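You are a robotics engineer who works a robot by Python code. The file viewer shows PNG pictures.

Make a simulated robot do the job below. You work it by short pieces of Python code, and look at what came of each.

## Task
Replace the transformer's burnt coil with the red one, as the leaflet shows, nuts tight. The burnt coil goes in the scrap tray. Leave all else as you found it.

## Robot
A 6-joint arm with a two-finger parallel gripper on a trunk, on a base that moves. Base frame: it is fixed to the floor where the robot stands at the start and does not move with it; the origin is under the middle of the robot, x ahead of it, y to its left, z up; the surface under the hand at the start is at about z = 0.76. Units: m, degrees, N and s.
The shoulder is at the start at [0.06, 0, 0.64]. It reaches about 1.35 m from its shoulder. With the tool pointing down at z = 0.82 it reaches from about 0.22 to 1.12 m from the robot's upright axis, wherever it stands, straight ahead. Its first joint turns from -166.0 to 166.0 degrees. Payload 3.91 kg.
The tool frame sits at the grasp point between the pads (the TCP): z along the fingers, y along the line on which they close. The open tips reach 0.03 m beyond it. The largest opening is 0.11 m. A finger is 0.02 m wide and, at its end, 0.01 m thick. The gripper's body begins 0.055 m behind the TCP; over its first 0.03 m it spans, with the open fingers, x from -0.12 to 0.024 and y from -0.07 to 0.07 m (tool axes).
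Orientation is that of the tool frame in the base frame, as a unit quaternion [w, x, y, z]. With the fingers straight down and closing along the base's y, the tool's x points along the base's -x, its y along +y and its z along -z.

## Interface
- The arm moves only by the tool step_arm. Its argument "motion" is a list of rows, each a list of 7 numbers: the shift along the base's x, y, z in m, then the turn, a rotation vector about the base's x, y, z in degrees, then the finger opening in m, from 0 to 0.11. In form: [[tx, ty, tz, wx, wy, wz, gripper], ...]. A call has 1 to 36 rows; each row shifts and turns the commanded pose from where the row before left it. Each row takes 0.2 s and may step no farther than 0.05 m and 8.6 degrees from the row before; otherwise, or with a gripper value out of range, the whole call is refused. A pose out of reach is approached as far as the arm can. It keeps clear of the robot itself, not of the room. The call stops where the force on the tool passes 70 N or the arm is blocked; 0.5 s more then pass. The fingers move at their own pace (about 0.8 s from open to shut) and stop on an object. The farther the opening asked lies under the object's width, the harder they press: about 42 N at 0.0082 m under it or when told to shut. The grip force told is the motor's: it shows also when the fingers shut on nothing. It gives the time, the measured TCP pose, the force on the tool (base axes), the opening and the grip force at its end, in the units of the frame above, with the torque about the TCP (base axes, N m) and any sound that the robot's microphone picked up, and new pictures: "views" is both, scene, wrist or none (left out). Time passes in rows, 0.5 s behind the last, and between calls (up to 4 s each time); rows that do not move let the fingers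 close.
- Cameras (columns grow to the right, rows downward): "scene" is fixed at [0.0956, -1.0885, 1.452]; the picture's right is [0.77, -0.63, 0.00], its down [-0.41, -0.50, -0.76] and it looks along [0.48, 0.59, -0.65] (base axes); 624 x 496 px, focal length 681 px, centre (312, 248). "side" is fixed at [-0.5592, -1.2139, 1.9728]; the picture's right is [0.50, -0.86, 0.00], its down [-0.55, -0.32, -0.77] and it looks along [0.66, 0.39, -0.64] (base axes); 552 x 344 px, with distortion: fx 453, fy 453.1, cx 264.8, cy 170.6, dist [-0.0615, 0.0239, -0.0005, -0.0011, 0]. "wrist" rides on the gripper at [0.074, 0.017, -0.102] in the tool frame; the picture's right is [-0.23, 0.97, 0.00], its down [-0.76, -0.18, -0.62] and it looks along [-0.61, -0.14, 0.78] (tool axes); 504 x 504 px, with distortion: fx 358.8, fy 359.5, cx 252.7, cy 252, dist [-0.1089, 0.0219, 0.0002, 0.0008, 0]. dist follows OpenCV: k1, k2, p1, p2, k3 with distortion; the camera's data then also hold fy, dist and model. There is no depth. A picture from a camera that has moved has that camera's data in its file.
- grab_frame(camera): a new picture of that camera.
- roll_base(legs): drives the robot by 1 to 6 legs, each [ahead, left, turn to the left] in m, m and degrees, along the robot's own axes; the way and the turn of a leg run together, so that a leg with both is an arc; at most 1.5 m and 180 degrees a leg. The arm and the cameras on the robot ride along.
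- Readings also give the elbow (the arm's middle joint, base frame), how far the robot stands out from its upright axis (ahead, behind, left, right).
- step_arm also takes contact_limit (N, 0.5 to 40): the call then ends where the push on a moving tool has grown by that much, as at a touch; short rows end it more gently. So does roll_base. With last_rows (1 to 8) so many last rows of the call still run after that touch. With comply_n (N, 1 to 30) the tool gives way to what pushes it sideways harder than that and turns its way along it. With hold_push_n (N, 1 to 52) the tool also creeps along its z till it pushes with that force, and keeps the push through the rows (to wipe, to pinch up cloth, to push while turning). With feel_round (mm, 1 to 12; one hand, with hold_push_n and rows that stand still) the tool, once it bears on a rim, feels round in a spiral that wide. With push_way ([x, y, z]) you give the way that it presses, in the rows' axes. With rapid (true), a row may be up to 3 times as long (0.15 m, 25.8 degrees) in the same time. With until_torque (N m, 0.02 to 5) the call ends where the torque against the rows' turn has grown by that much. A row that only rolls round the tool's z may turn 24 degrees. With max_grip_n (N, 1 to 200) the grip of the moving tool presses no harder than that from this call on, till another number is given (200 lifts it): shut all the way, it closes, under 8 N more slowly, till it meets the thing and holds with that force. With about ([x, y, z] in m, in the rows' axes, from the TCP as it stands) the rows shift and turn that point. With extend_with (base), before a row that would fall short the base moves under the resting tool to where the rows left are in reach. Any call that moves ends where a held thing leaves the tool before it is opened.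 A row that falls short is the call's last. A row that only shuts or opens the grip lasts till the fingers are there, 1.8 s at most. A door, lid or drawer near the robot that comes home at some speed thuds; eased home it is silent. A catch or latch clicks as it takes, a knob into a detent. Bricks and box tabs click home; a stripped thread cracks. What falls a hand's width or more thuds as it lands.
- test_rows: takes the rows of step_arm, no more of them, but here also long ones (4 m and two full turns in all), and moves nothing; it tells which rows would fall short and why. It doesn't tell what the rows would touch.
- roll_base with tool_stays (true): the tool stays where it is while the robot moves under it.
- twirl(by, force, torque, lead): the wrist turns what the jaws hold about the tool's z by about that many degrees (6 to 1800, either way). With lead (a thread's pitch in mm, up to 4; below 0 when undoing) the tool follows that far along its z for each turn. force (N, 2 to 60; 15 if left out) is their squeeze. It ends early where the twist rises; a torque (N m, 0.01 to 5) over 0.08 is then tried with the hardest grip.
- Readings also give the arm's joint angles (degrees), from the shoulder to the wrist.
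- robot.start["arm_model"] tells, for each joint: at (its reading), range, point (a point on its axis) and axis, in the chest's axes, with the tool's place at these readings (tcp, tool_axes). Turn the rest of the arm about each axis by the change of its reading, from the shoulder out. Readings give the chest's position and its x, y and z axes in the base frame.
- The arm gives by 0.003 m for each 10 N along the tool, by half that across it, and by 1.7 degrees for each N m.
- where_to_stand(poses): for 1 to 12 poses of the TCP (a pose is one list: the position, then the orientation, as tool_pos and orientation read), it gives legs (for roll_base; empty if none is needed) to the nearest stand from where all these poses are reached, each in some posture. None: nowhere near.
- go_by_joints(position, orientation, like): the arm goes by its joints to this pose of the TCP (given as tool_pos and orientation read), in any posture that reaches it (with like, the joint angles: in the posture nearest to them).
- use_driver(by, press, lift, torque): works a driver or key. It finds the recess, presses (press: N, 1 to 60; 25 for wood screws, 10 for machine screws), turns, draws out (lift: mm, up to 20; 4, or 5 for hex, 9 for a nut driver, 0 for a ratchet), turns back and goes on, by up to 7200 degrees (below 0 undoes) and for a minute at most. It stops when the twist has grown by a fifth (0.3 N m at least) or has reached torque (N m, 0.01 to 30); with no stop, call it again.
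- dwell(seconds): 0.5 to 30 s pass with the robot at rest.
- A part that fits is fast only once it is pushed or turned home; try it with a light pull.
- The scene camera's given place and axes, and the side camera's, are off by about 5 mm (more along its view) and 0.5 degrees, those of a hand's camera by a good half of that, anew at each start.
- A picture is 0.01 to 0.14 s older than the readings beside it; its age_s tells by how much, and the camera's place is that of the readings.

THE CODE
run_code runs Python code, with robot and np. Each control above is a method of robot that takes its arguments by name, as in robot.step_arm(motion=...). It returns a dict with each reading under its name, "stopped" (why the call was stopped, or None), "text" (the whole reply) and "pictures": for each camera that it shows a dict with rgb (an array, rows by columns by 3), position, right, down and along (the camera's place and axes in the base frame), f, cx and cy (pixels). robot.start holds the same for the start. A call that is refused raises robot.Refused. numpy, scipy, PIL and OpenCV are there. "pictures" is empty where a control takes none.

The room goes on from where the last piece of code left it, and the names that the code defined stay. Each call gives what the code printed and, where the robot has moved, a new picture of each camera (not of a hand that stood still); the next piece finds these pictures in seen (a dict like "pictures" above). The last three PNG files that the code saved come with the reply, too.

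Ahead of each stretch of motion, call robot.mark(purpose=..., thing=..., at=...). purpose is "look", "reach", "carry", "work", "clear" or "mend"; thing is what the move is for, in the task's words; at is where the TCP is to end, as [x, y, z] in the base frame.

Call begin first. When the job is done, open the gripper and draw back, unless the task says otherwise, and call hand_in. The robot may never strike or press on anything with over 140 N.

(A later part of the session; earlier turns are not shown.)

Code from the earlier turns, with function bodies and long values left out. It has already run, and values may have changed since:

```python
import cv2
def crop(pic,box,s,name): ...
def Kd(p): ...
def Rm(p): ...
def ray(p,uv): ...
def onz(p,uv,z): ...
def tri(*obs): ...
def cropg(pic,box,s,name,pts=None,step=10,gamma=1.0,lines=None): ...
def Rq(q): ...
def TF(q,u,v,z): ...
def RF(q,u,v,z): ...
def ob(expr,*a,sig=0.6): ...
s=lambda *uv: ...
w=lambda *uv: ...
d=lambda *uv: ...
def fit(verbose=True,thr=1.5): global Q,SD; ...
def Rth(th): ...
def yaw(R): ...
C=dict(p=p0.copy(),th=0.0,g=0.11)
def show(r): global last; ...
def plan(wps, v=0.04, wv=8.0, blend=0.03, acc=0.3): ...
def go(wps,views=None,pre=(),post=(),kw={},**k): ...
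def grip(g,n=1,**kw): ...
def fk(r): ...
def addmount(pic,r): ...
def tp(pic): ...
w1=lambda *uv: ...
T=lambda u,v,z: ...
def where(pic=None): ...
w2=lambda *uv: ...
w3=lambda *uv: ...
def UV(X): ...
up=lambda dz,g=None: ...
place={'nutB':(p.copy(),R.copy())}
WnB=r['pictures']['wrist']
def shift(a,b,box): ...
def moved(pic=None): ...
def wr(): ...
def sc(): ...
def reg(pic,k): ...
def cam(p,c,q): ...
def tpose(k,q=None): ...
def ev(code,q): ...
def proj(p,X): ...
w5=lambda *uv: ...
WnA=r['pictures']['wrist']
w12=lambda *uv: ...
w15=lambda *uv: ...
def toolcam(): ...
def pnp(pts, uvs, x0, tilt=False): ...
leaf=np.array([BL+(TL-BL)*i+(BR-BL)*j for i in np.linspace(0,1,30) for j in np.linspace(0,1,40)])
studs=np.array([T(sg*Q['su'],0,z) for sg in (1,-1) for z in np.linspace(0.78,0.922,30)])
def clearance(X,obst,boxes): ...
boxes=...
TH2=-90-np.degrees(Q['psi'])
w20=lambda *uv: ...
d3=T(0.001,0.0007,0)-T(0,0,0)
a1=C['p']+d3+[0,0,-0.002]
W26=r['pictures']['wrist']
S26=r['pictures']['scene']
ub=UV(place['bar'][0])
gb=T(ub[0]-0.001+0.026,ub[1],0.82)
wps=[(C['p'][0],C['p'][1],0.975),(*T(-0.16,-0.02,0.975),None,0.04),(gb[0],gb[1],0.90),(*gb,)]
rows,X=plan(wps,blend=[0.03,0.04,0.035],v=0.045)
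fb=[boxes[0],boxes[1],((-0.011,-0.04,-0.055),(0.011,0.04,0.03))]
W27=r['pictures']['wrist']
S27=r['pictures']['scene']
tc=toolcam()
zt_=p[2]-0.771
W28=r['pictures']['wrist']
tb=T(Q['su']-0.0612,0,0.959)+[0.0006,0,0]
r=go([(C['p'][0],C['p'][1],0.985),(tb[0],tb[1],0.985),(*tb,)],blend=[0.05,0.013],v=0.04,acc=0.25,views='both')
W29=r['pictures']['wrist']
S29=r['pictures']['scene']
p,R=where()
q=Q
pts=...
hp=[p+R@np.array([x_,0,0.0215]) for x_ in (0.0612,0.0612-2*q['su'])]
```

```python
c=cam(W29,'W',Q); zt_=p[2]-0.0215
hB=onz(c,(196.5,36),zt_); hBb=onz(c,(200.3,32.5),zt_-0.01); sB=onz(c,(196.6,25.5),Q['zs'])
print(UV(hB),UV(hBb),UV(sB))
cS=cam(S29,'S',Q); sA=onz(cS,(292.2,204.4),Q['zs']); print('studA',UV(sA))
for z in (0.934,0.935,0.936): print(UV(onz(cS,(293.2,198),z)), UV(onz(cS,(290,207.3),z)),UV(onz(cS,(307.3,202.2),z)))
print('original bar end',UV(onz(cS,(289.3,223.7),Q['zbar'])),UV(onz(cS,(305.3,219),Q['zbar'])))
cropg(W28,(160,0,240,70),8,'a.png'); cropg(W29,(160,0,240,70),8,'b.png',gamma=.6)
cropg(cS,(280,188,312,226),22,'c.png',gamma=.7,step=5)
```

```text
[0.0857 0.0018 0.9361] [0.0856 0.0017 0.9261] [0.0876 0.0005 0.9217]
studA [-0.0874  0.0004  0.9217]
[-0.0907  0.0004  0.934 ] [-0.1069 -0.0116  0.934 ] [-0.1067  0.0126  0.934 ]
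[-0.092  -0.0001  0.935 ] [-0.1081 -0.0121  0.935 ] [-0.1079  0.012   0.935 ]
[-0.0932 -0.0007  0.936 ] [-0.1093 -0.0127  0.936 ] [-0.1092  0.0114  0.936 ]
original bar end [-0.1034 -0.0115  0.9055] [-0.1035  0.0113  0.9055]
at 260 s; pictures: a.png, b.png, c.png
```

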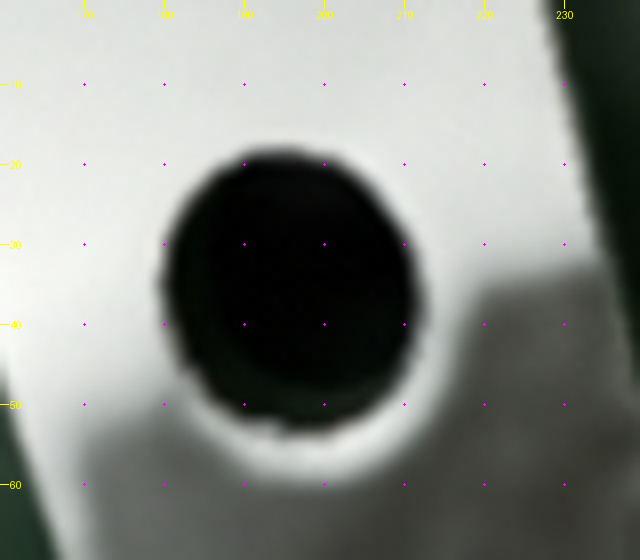

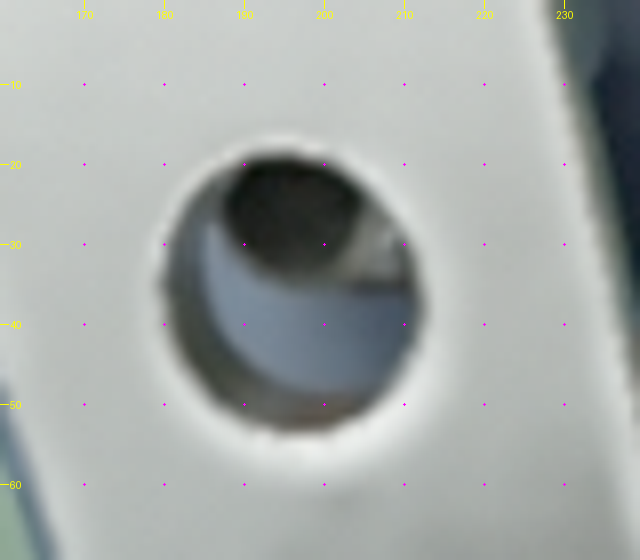

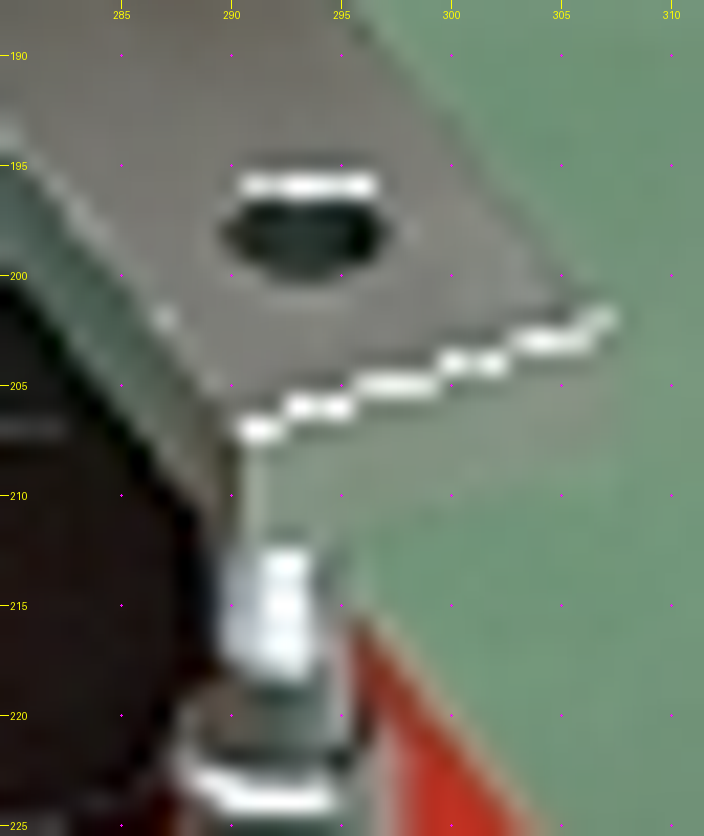

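```python
d3=T(0.002,-0.0011,0)-T(0,0,0)
r=go([(*(C['p']+d3),)],v=0.002,acc=1,views='both'); W30=r['pictures']['wrist']; S30=r['pictures']['scene']; p,R=where(); print(UV(p))
c=cam(W30,'W',Q); hB=onz(c,(196.5,36),p[2]-0.0215)
cropg(c,(160,0,240,70),10,'b.png',gamma=.6,pts=[(hB[0],hB[1],Q['zs'])])
cropg(cam(S30,'S',Q),(280,188,312,226),22,'c.png',gamma=.7,step=5,pts=[(sA[0],sA[1],0.933)])
```

```text
t 260.6 pos [ 0.5623 -0.4135  0.9582] cmd [ 0.562  -0.4115  0.959 ] yaw -103.24/-103.22 tilt [0.02 0.16] F [-0.5, 0.4, -1.3] M [0.04, 0.01, 0.02] gap 0.0232 42.4 stop None
    ["joints allow a turn about the tool's z of: [100.0, -230.0]"]
cam-derived pos [ 0.5617 -0.4129  0.9576] minus cmd mm [-0.3 -1.4 -1.4] yaw -103.08 tilt [-0.22  0.11]
[ 0.0271 -0.0005  0.9576]
at 261 s; pictures: scene, wrist, side, b.png, c.png
```

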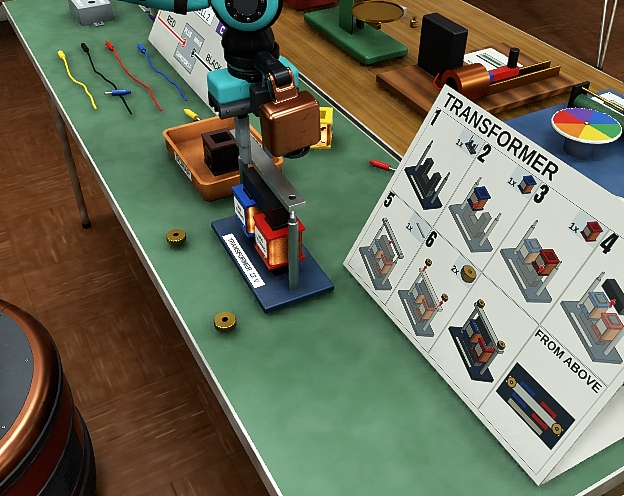

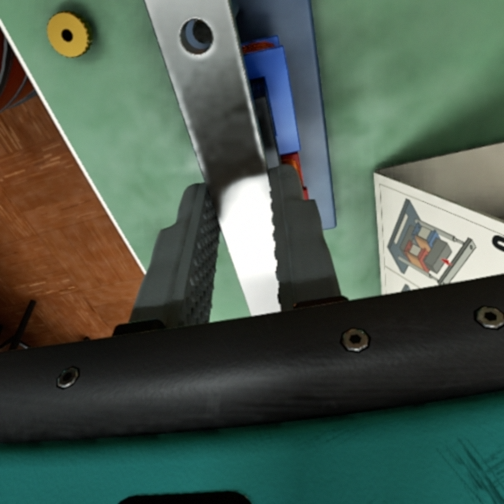

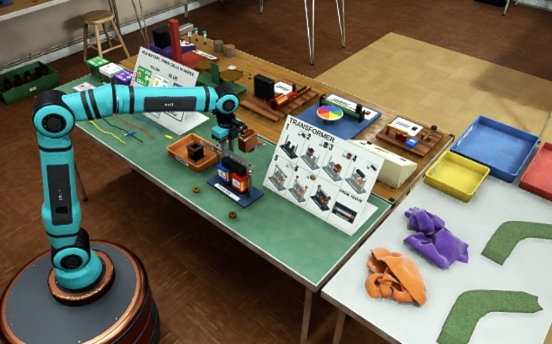

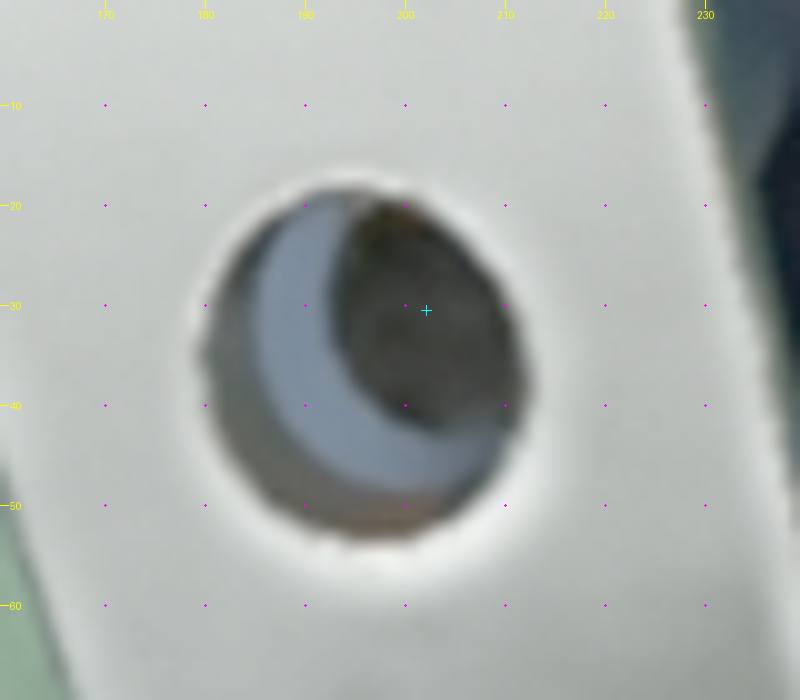

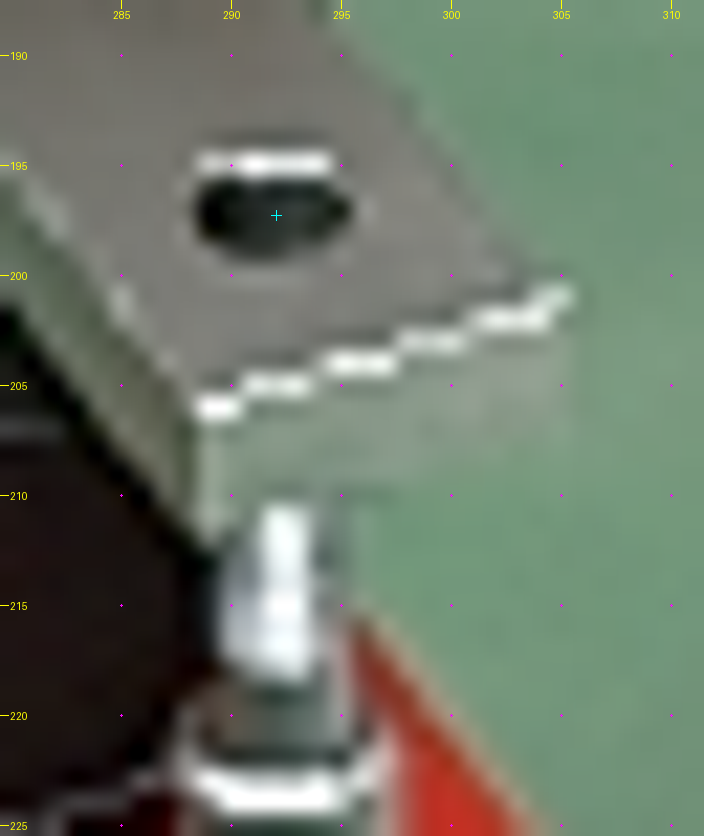

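```python
d3=T(0,0.0003,0)-T(0,0,0); a1=C['p']+d3+[0,0,-0.001]
r=go([(*a1,),(a1[0],a1[1],0.923)],v=0.0025,acc=0.5,blend=0.0005,kw=dict(contact_limit=3.5),views='both'); W31=r['pictures']['wrist']; S31=r['pictures']['scene']; p,R=where(); print(UV(p))
cropg(W31,(160,0,240,70),8,'b.png',gamma=.6)
cropg(cam(S31,'S',Q),(225,130,315,240),8,'a.png',gamma=.6,pts=[T(i*Q['barl'],j*Q['barw'],Q['zbar']) for i in (1,-1) for j in (1,-1)])
```

```text
STOPPED; was to go to [ 0.5623 -0.4116  0.923 ]
t 263.3 pos [ 0.5615 -0.4119  0.9366] cmd [ 0.5615 -0.4119  0.9366] yaw -103.24/-103.22 tilt [-0.07  0.09] F [0.7, 0.7, -0.9] M [0.01, 0.04, -0.01] gap 0.0232 42.2 stop stopped in row 11: the force on the tool changed by as much as was asked; the commanded pose now lies on the row's line, as far along as the tool got
    ["joints allow a turn about the tool's z of: [100.0, -230.0]", "stopped in row 11: the force on the tool changed by as much as was asked; the commanded pose now lies on the row's line, as far along as the tool got"]
cam-derived pos [ 0.5616 -0.4111  0.9374] minus cmd mm [0.1 0.8 0.8] yaw -103.09 tilt [-0.26  0.15]
[ 0.0288 -0.001   0.9374]
at 263 s; pictures: scene, wrist, side, b.png, a.png
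```

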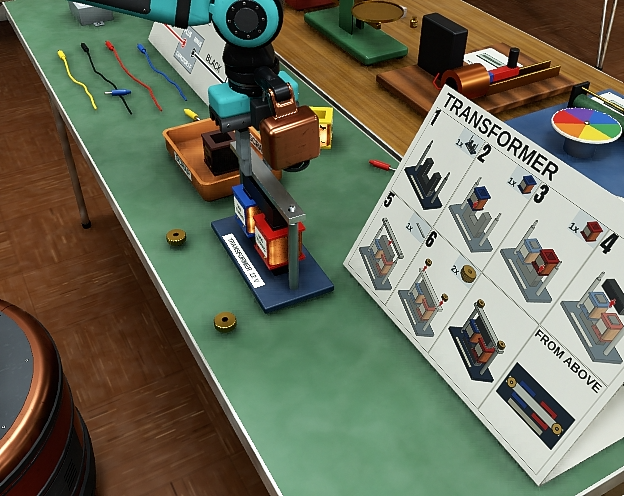

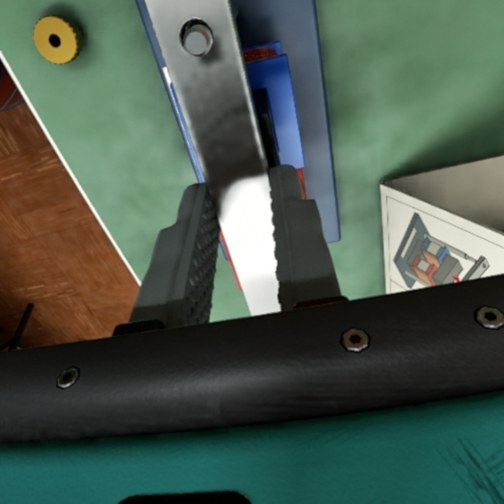

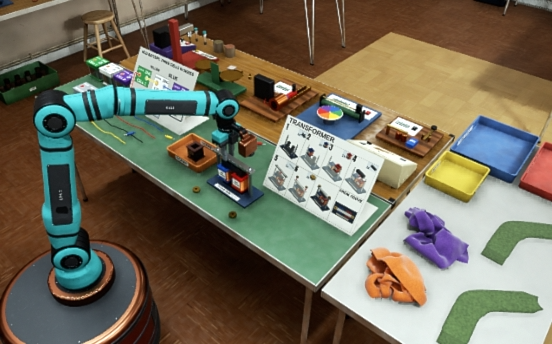

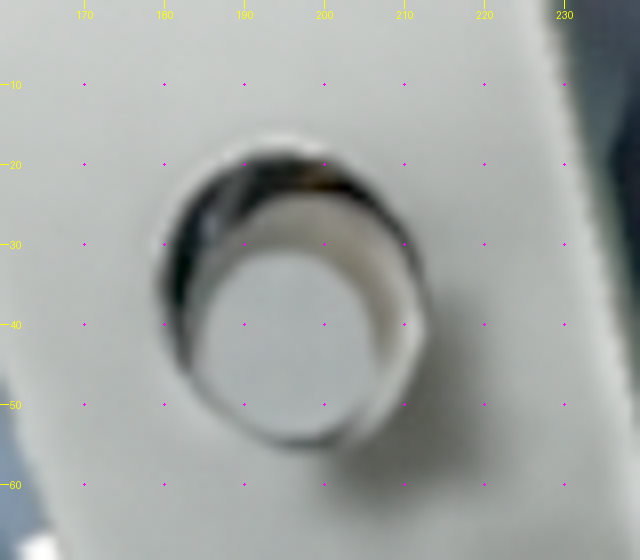

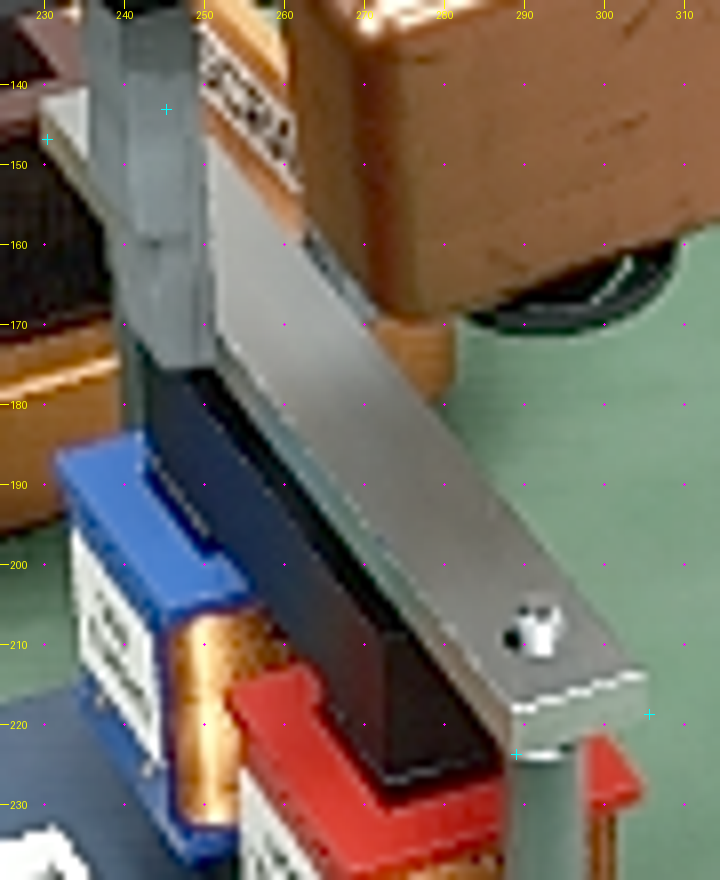

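```python
c=cam(W31,'W',Q); hB=onz(c,(196.2,35.7),p[2]-0.0225); sB=onz(c,(194.8,42.5),Q['zs']); print(UV(hB)-UV(sB))
d3=sB-hB; d3[2]=0
C['p']=np.array([a1[0],a1[1],p[2]]); a1=C['p']+d3
r=go([(*a1,),(a1[0],a1[1],0.922)],v=0.0015,acc=1,blend=0.0002,kw=dict(contact_limit=4.5),views='both'); W32=r['pictures']['wrist']; S32=r['pictures']['scene']; p,R=where(); print(UV(p))
cropg(W32,(160,0,240,70),8,'b.png',gamma=.6)
cropg(cam(S32,'S',Q),(225,130,315,240),8,'a.png',gamma=.6,pts=[T(i*Q['barl'],j*Q['barw'],Q['zbar']) for i in (1,-1) for j in (1,-1)])
```

```text
[ 0.0011 -0.0002 -0.0068]
STOPPED; was to go to [ 0.5622 -0.4127  0.922 ]
t 265.7 pos [ 0.5629 -0.4145  0.9293] cmd [ 0.5629 -0.4145  0.9293] yaw -103.24/-103.22 tilt [-0.07  0.09] F [0.0, 0.3, -0.5] M [0.01, 0.01, -0.02] gap 0.0232 42.3 stop stopped in row 9: the force on the tool changed by as much as was asked; the commanded pose now lies on the row's line, as far along as the tool got
    ["joints allow a turn about the tool's z of: [100.0, -230.0]", "stopped in row 9: the force on the tool changed by as much as was asked; the commanded pose now lies on the row's line, as far along as the tool got"]
cam-derived pos [ 0.5615 -0.4139  0.9301] minus cmd mm [-1.4  0.6  0.8] yaw -103.13 tilt [-0.27  0.06]
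[ 0.0261 -0.0004  0.9301]
at 266 s; pictures: scene, wrist, side, b.png, a.png
```

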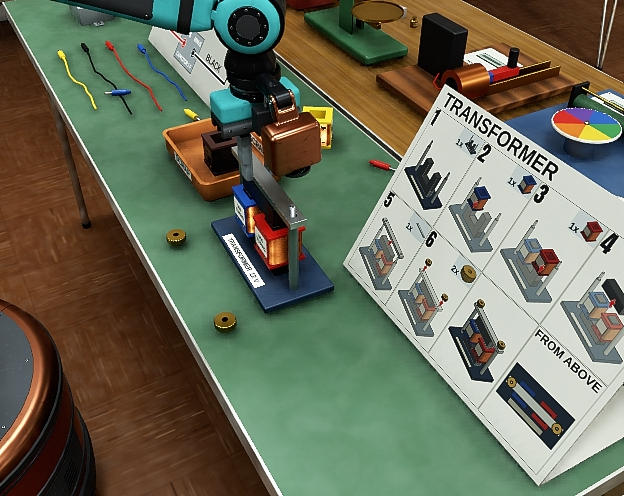

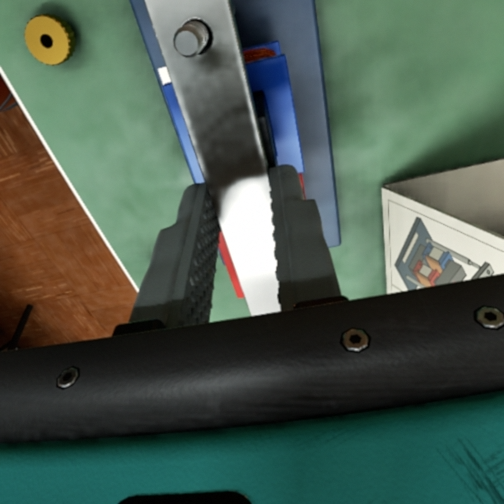

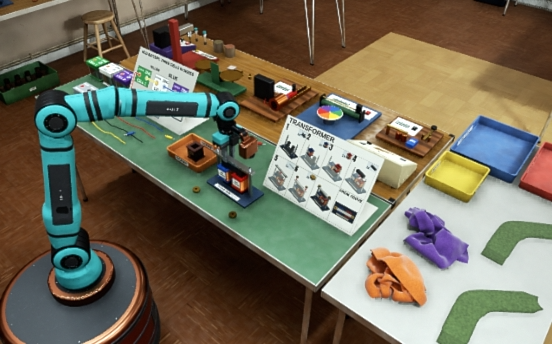

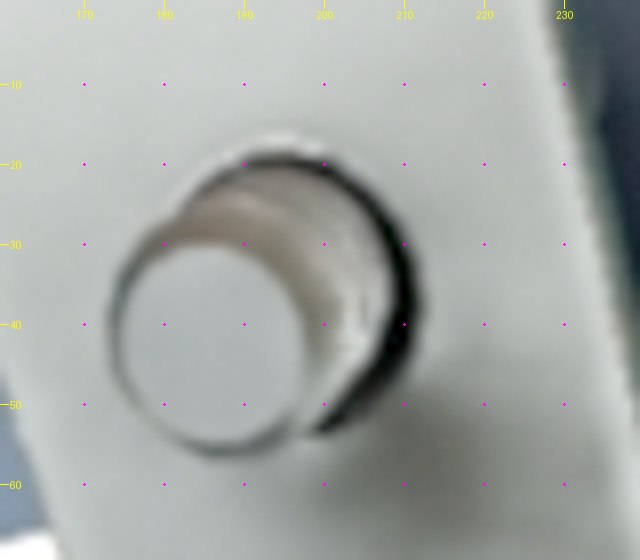

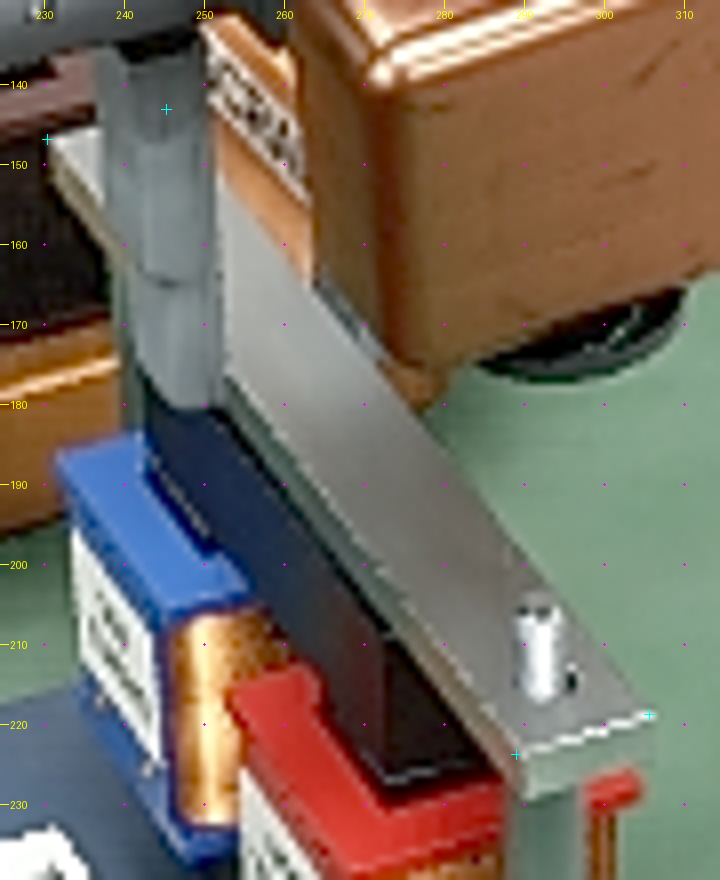

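```python
C['p']=np.array([a1[0],a1[1],p[2]])
robot.mark(purpose='clear',thing='clamp bar',at=[float(a1[0]),float(a1[1]),0.96])
r=grip(0.042,views='wrist'); W33=r['pictures']['wrist']
nB0=onz(cam(WnB,'W',Q),(243,218),0.777); nA0=onz(cam(WnA,'W',Q),(242.5,210.6),0.777); print(nB0,nA0)
robot.mark(purpose='reach',thing='first nut',at=[float(nB0[0]),float(nB0[1]),0.794])
wps=[(C['p'][0],C['p'][1],0.965),(nB0[0],nB0[1],0.965),(nB0[0],nB0[1],0.82)]
rows,X=plan(wps,blend=[0.017,0.035]); print(clearance(X,studs,fb))
r=go(wps,blend=[0.017,0.035],views='both'); W34=r['pictures']['wrist']; S34=r['pictures']['scene']; p,R=where(); print(UV(p))
def hole(pic,c0,rad=16):
    g=pic['rgb'].astype(float)[...,0]; u0,v0=int(c0[0]),int(c0[1]); sub=g[v0-rad:v0+rad+1,u0-rad:u0+rad+1]
    lo=np.percentile(sub,5); hi=np.percentile(sub,45); m=(sub<lo+0.4*(hi-lo)).astype(np.uint8)
    n,lab,st,ce=cv2.connectedComponentsWithStats(m); k=1+np.argmax(st[1:,4]); return ce[k]+[u0-rad,v0-rad],st[k]
tc=toolcam(); tc['rgb']=W34['rgb']; c0=proj(tc,[(0,0,p[2]-0.777)])[0]; print(c0,hole(W34,c0))
cropg(tc,(170,120,330,260),6,'b.png',pts=[(0,0,p[2]-0.777)],gamma=.8)
cropg(cam(S34,'S',Q),(220,130,320,280),7,'a.png',gamma=.6,pts=[T(i*Q['barl'],j*Q['barw'],Q['zbar']) for i in (1,-1) for j in (1,-1)])
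```

```text
t 266.2 pos [ 0.5608 -0.4129  0.9287] cmd [ 0.5622 -0.4127  0.9301] yaw -103.24/-103.22 tilt [-0.05  0.25] F [1.2, 0.2, -0.4] M [0.01, 0.03, 0.0] gap 0.0422 0.0 stop None
    ['mean force: [0.26, 0.13, -0.36]', "joints allow a turn about the tool's z of: [100.0, -230.0]"]
[ 0.468  -0.3148  0.777 ] [ 0.4231 -0.5164  0.777 ]
[np.float64(0.0442), np.float64(0.0754), np.float64(0.0296)]
t 268.7 pos [ 0.4671 -0.3145  0.8196] cmd [ 0.468  -0.3148  0.82  ] yaw -103.07/-103.22 tilt [-0.14  0.18] F [-0.2, -0.1, 0.1] M [-0.02, -0.03, -0.01] gap 0.0422 0.1 stop None
    ["joints allow a turn about the tool's z of: [100.0, -230.0]"]
cam-derived pos [ 0.4676 -0.3152  0.8198] minus cmd mm [-0.4 -0.4 -0.2] yaw -103.12 tilt [-0.29  0.13]
[ 0.1007 -0.1145  0.8198]
[243.9093 180.6578] (array([244.3153, 181.9009]), array([  9,  11,  18,  15, 222], dtype=int32))
at 269 s; pictures: scene, wrist, side, b.png, a.png
```

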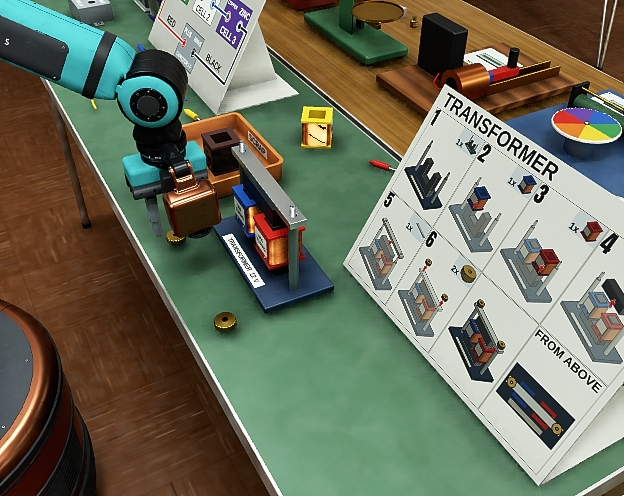

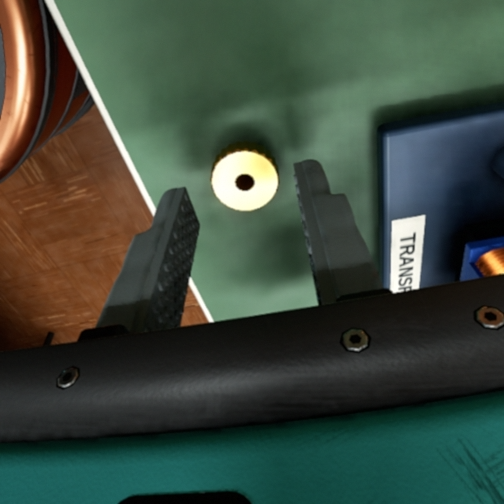

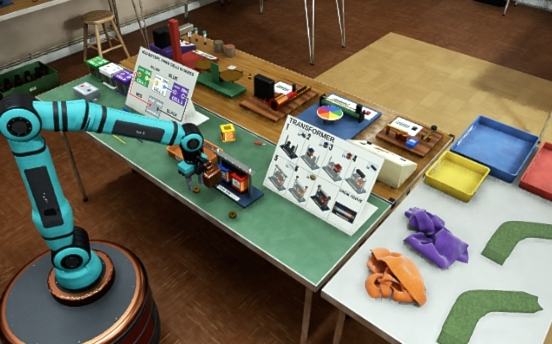

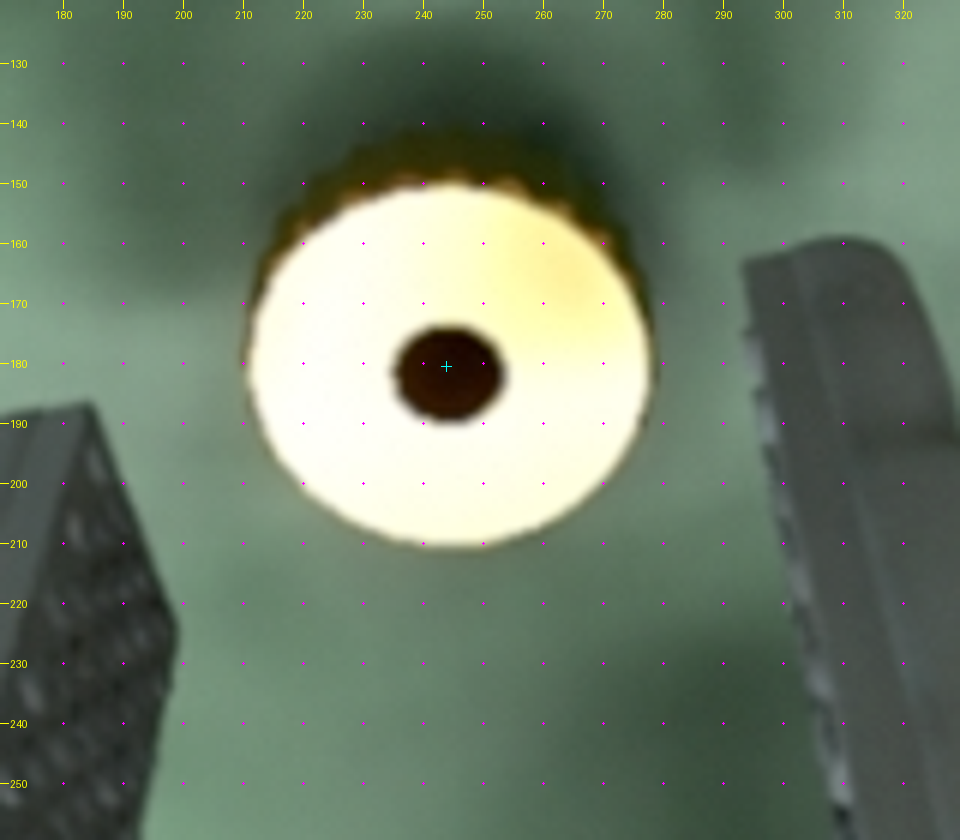

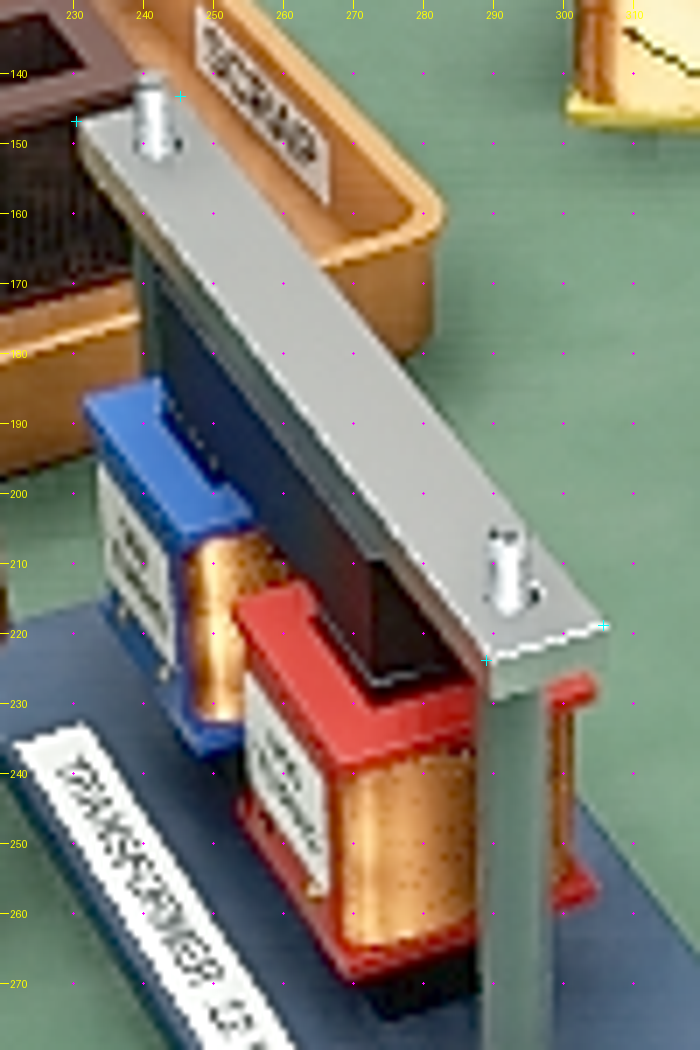

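```python
n_=onz(cam(W34,'W',Q),hole(W34,c0)[0],0.777); d3=n_-(p+R[:,2]*0.0168); print(d3)
r=go([(*(C['p']+d3),None,0.037)],v=0.015)
r=grip(0.023,views='wrist'); W35=r['pictures']['wrist']; p,R=where(); print(hole(W35,(243,213),18))
assert 0.027<r['finger_gap']<0.031
tn=T(Q['su'],0,0.9595)
robot.mark(purpose='carry',thing='first nut',at=[float(tn[0]),float(tn[1]),0.944])
wps=[(C['p'][0],C['p'][1],0.895),(C['p'][0],C['p'][1],0.985,TH2+30),(tn[0],tn[1],0.985,TH2+86),(*tn,TH2+90)]
rows,X=plan(wps,blend=[0.004,0.035,0.012]); print(clearance(X,studs,fb))
r=go(wps,blend=[0.004,0.035,0.012],views='both'); W36=r['pictures']['wrist']; S36=r['pictures']['scene']; p,R=where(); print(UV(p),hole(W36,(243,213),18))
q=Q
def feat(q):
    return [T(b*q['cu']+c_*q['chu'],a_*q['chv'],z) for a_ in(1,-1) for c_ in (1,-1) for b in (1,-1) for z in (q['zc'],q['zcb'])]+[T(b*q['ll'],q[l],q['zb']) for b in (1,-1) for l in ('lv0','lv1')]+[T(b*q['bl'],a_*q['bw'],q['zb']) for a_ in(1,-1) for b in (1,-1)]+[T(i*q['barl'],j*q['barw'],q['zbar']) for i in (1,-1) for j in (1,-1)]+[T(b*q['su'],0,q['zs']) for b in (1,-1)]
cropg(cam(W36,'W',Q),(90,40,330,260),5,'b.png',pts=feat(Q),gamma=.7)
cropg(cam(S36,'S',Q),(215,105,275,165),14,'a.png',gamma=.7,pts=[T(q['su'],0,p[2]-0.0168)],step=5)
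```

```text
[-0.0002 -0.0006 -0.026 ]
t 270.0 pos [ 0.4653 -0.316   0.7923] cmd [ 0.4678 -0.3154  0.794 ] yaw -103.24/-103.22 tilt [-0.21  0.27] F [-0.5, 0.3, -0.2] M [-0.02, -0.02, -0.02] gap 0.0362 0.1 stop None
    ["joints allow a turn about the tool's z of: [100.0, -230.0]"]
t 271.2 pos [ 0.4668 -0.3153  0.7932] cmd [ 0.4678 -0.3154  0.794 ] yaw -103.32/-103.22 tilt [0. 0.] F [0.2, 0.2, -1.0] M [0.01, 0.03, -0.02] gap 0.029 24.4 stop None
    ['mean force: [0.19, 0.11, 0.12]', "joints allow a turn about the tool's z of: [100.0, -230.0]"]
cam-derived pos [ 0.4675 -0.3169  0.7934] minus cmd mm [-0.2 -1.5 -0.6] yaw -103.19 tilt [-0.11 -0.  ]
(array([242.1313, 212.1886]), array([  7,   9,  21,  18, 297], dtype=int32))
[np.float64(0.0443), np.float64(0.0754), np.float64(0.0075)]
t 275.1 pos [ 0.5757 -0.3549  0.9581] cmd [ 0.576  -0.3541  0.9595] yaw -13.33/-13.22 tilt [-0.03 -0.23] F [0.2, 0.4, -0.6] M [-0.02, -0.01, -0.01] gap 0.029 25.0 stop None
    ["joints allow a turn about the tool's z of: [190.0, -150.0]"]
cam-derived pos [ 0.5744 -0.3553  0.9597] minus cmd mm [-1.6 -1.2  0.2] yaw -13.32 tilt [ 0.13 -0.35]
[ 0.0861 -0.0013  0.9597] (array([242.4356, 211.495 ]), array([ 15,   8,   6,  19, 101], dtype=int32))
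at 275 s; pictures: scene, wrist, side, b.png, a.png
```

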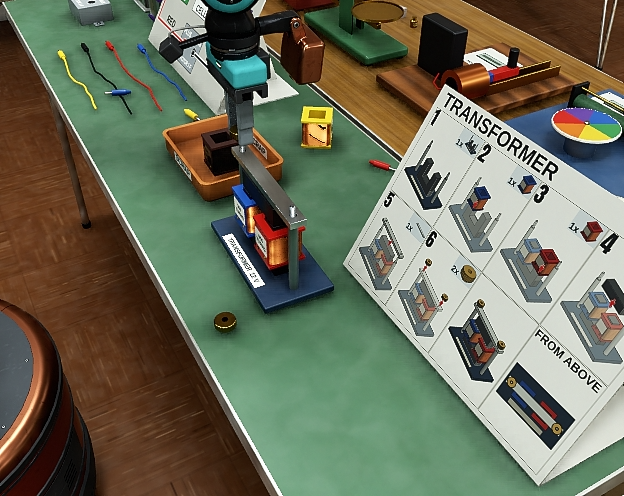

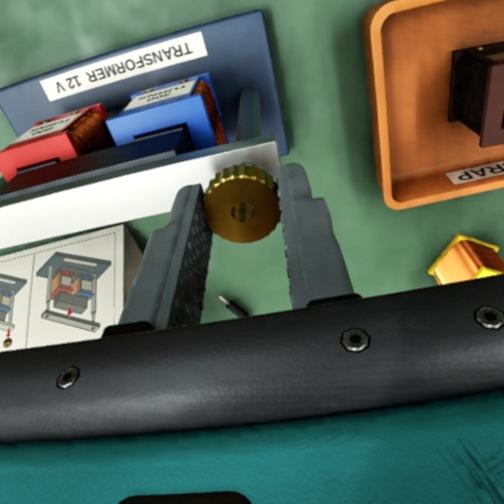

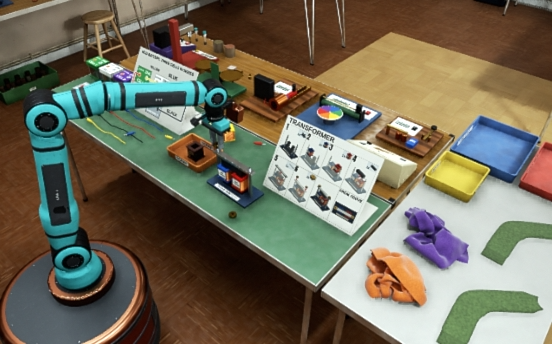

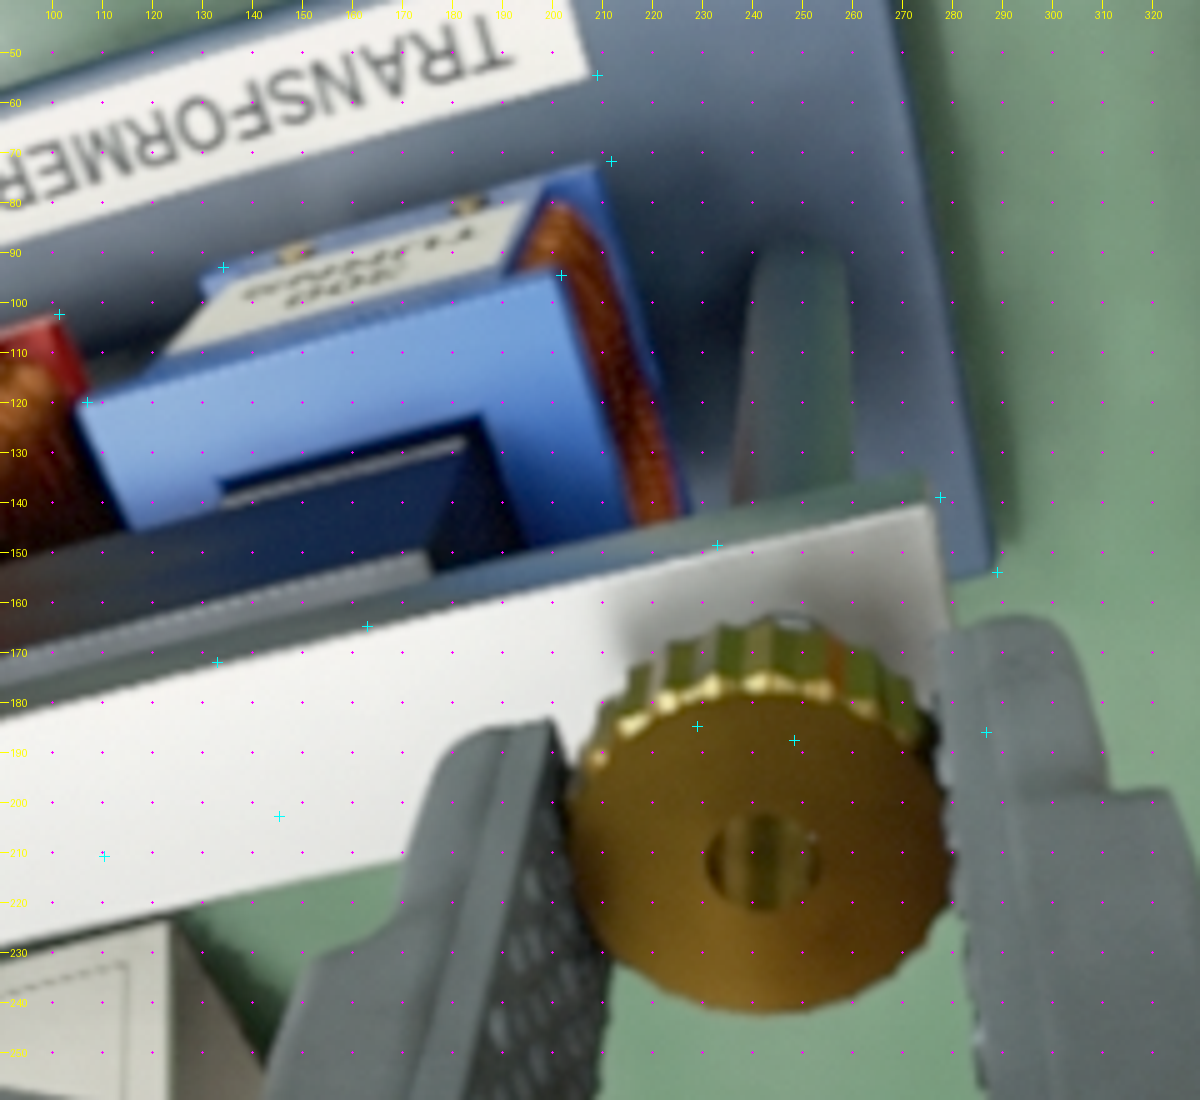

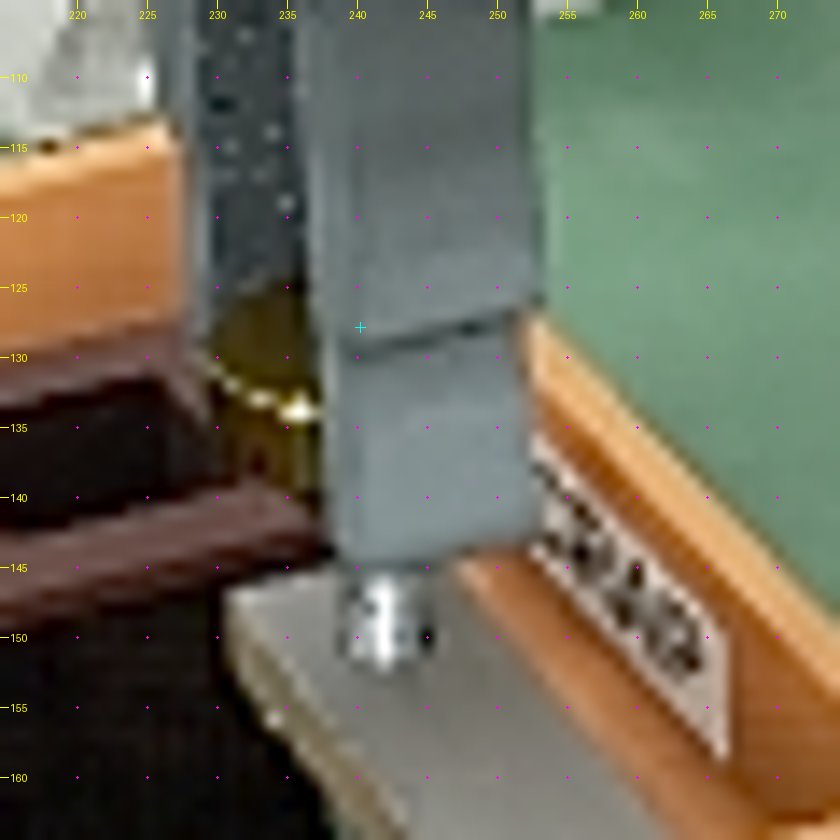

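```python
reg(W36,36); w36=lambda *uv:(W36,'W',uv)
ob('T(ll,lv1,zb)',w36(207.6,54.8)); ob('T(bl,bw,zb)',w36(288.7,153.7)); ob('T(cu+chu,-chv,zc)',w36(200,95),sig=1); ob('T(cu-chu,-chv,zc)',w36(104.7,120.8),sig=1)
ob('T(ku+kw_,-kw_,zy0)',w36(182.5,126.3),sig=1); ob('T(ku-kw_,-kw_,zy0)',w36(133.3,139),sig=1)
fit(False)
p,R=tpose(36); c=cam(W36,'W',Q)
def zon(c,uv,XY):
    zs=np.linspace(0.77,0.95,1801); pr=proj(c,[(XY[0],XY[1],z) for z in zs]); i=np.argmin(abs(pr[:,1]-uv[1])); return zs[i],pr[i]
sB=T(Q['su'],0,Q['zs'])
print('post centre predicted',zon(c,(248.1,138),sB),zon(c,(247.3,170),sB))
nt=onz(c,(242.2,212.2),p[2]-0.0165); nb=nt+R[:,2]*0.016; print(UV(nb),UV(sB),UV(p))
cropg(c,(215,80,300,190),10,'b.png',pts=feat(Q),gamma=.7,lines=[[T(Q['su']+0.007*np.cos(a_),0.007*np.sin(a_),z) for a_ in np.linspace(0,6.3,30)] for z in (0.80,0.85)]+[[T(Q['su']+0.004*np.cos(a_),0.004*np.sin(a_),0.9055) for a_ in np.linspace(0,6.3,30)]])
```

```text
post centre predicted (np.float64(0.865), array([248.1269, 138.002 ])) (np.float64(0.9049), array([247.2247, 170.0328]))
[ 0.0864 -0.0015  0.9269] [ 0.0875 -0.      0.9218] [ 0.0866 -0.0011  0.9594]
at 275 s; pictures: b.png
```

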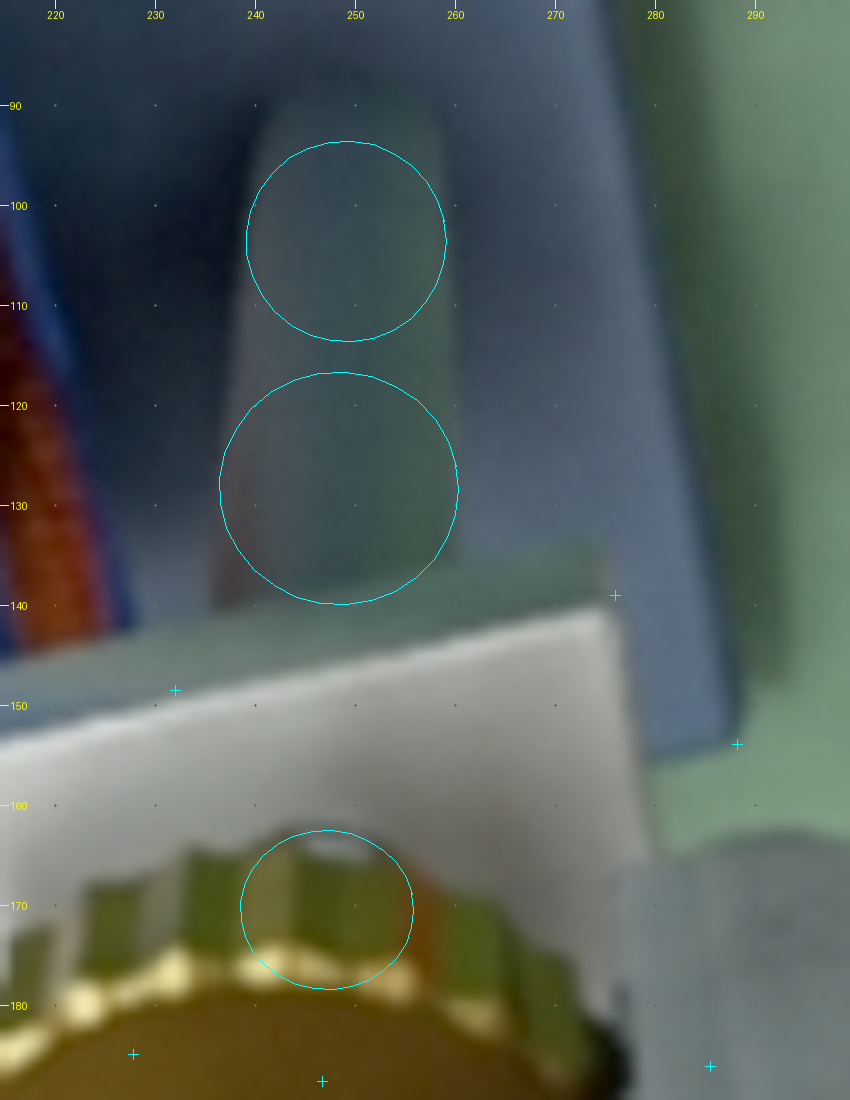

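```python
d3=sB-nb; d3[2]=0
r=go([(*(C['p']+d3),)],v=0.002,acc=1,views='wrist'); W37=r['pictures']['wrist']; p2,R2=where(); print(UV(p2))
cc,sh=shift(W36,W37,(255,128,284,158)); print(cc,sh)
mv=onz(c,(275,141),0.9055)-onz(c,np.array((275,141))+sh,0.9055); res=d3-mv; res[2]=0; print('moved',mv,'left',res)
assert np.linalg.norm(res)<0.0012
a1=C['p']+res*0.8+[0,0,-0.0015]
r=go([(*a1,),(a1[0],a1[1],0.939)],v=0.0015,acc=1,blend=0.0002,kw=dict(contact_limit=4),views='both'); W38=r['pictures']['wrist']; S38=r['pictures']['scene']; p,R=where(); print(UV(p))
cropg(cam(W38,'W',Q),(160,100,330,260),6,'b.png',pts=feat(Q),gamma=.7)
cropg(cam(S38,'S',Q),(215,105,275,165),14,'a.png',gamma=.7,step=5)
```

```text
t 275.7 pos [ 0.5757 -0.3527  0.9584] cmd [ 0.5777 -0.3533  0.9595] yaw -13.33/-13.22 tilt [-0.03 -0.23] F [-0.2, -0.4, -1.6] M [-0.02, 0.0, 0.03] gap 0.029 25.0 stop None
    ["joints allow a turn about the tool's z of: [190.0, -150.0]"]
cam-derived pos [ 0.5776 -0.3534  0.959 ] minus cmd mm [-0.1 -0.1 -0.5] yaw -13.31 tilt [ 0.05 -0.4 ]
[0.0887 0.0014 0.959 ]
0.995 [-4.7  -1.75]
moved [0.0016 0.0015 0.    ] left [ 0.0001 -0.0007  0.    ]
STOPPED; was to go to [ 0.5777 -0.3539  0.939 ]
t 278.6 pos [ 0.5764 -0.3549  0.9433] cmd [ 0.5764 -0.3549  0.9433] yaw -13.33/-13.22 tilt [-0.14 -0.21] F [-0.6, 1.7, -1.4] M [0.06, 0.04, -0.01] gap 0.029 24.8 stop stopped in row 12: the force on the tool changed by as much as was asked; the commanded pose now lies on the row's line, as far along as the tool got
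    ["joints allow a turn about the tool's z of: [190.0, -150.0]", "stopped in row 12: the force on the tool changed by as much as was asked; the commanded pose now lies on the row's line, as far along as the tool got"]
cam-derived pos [ 0.5772 -0.3542  0.9439] minus cmd mm [0.8 0.7 0.6] yaw -13.27 tilt [-0.05 -0.28]
[0.0879 0.0012 0.9439]
at 279 s; pictures: scene, wrist, side, b.png, a.png
```

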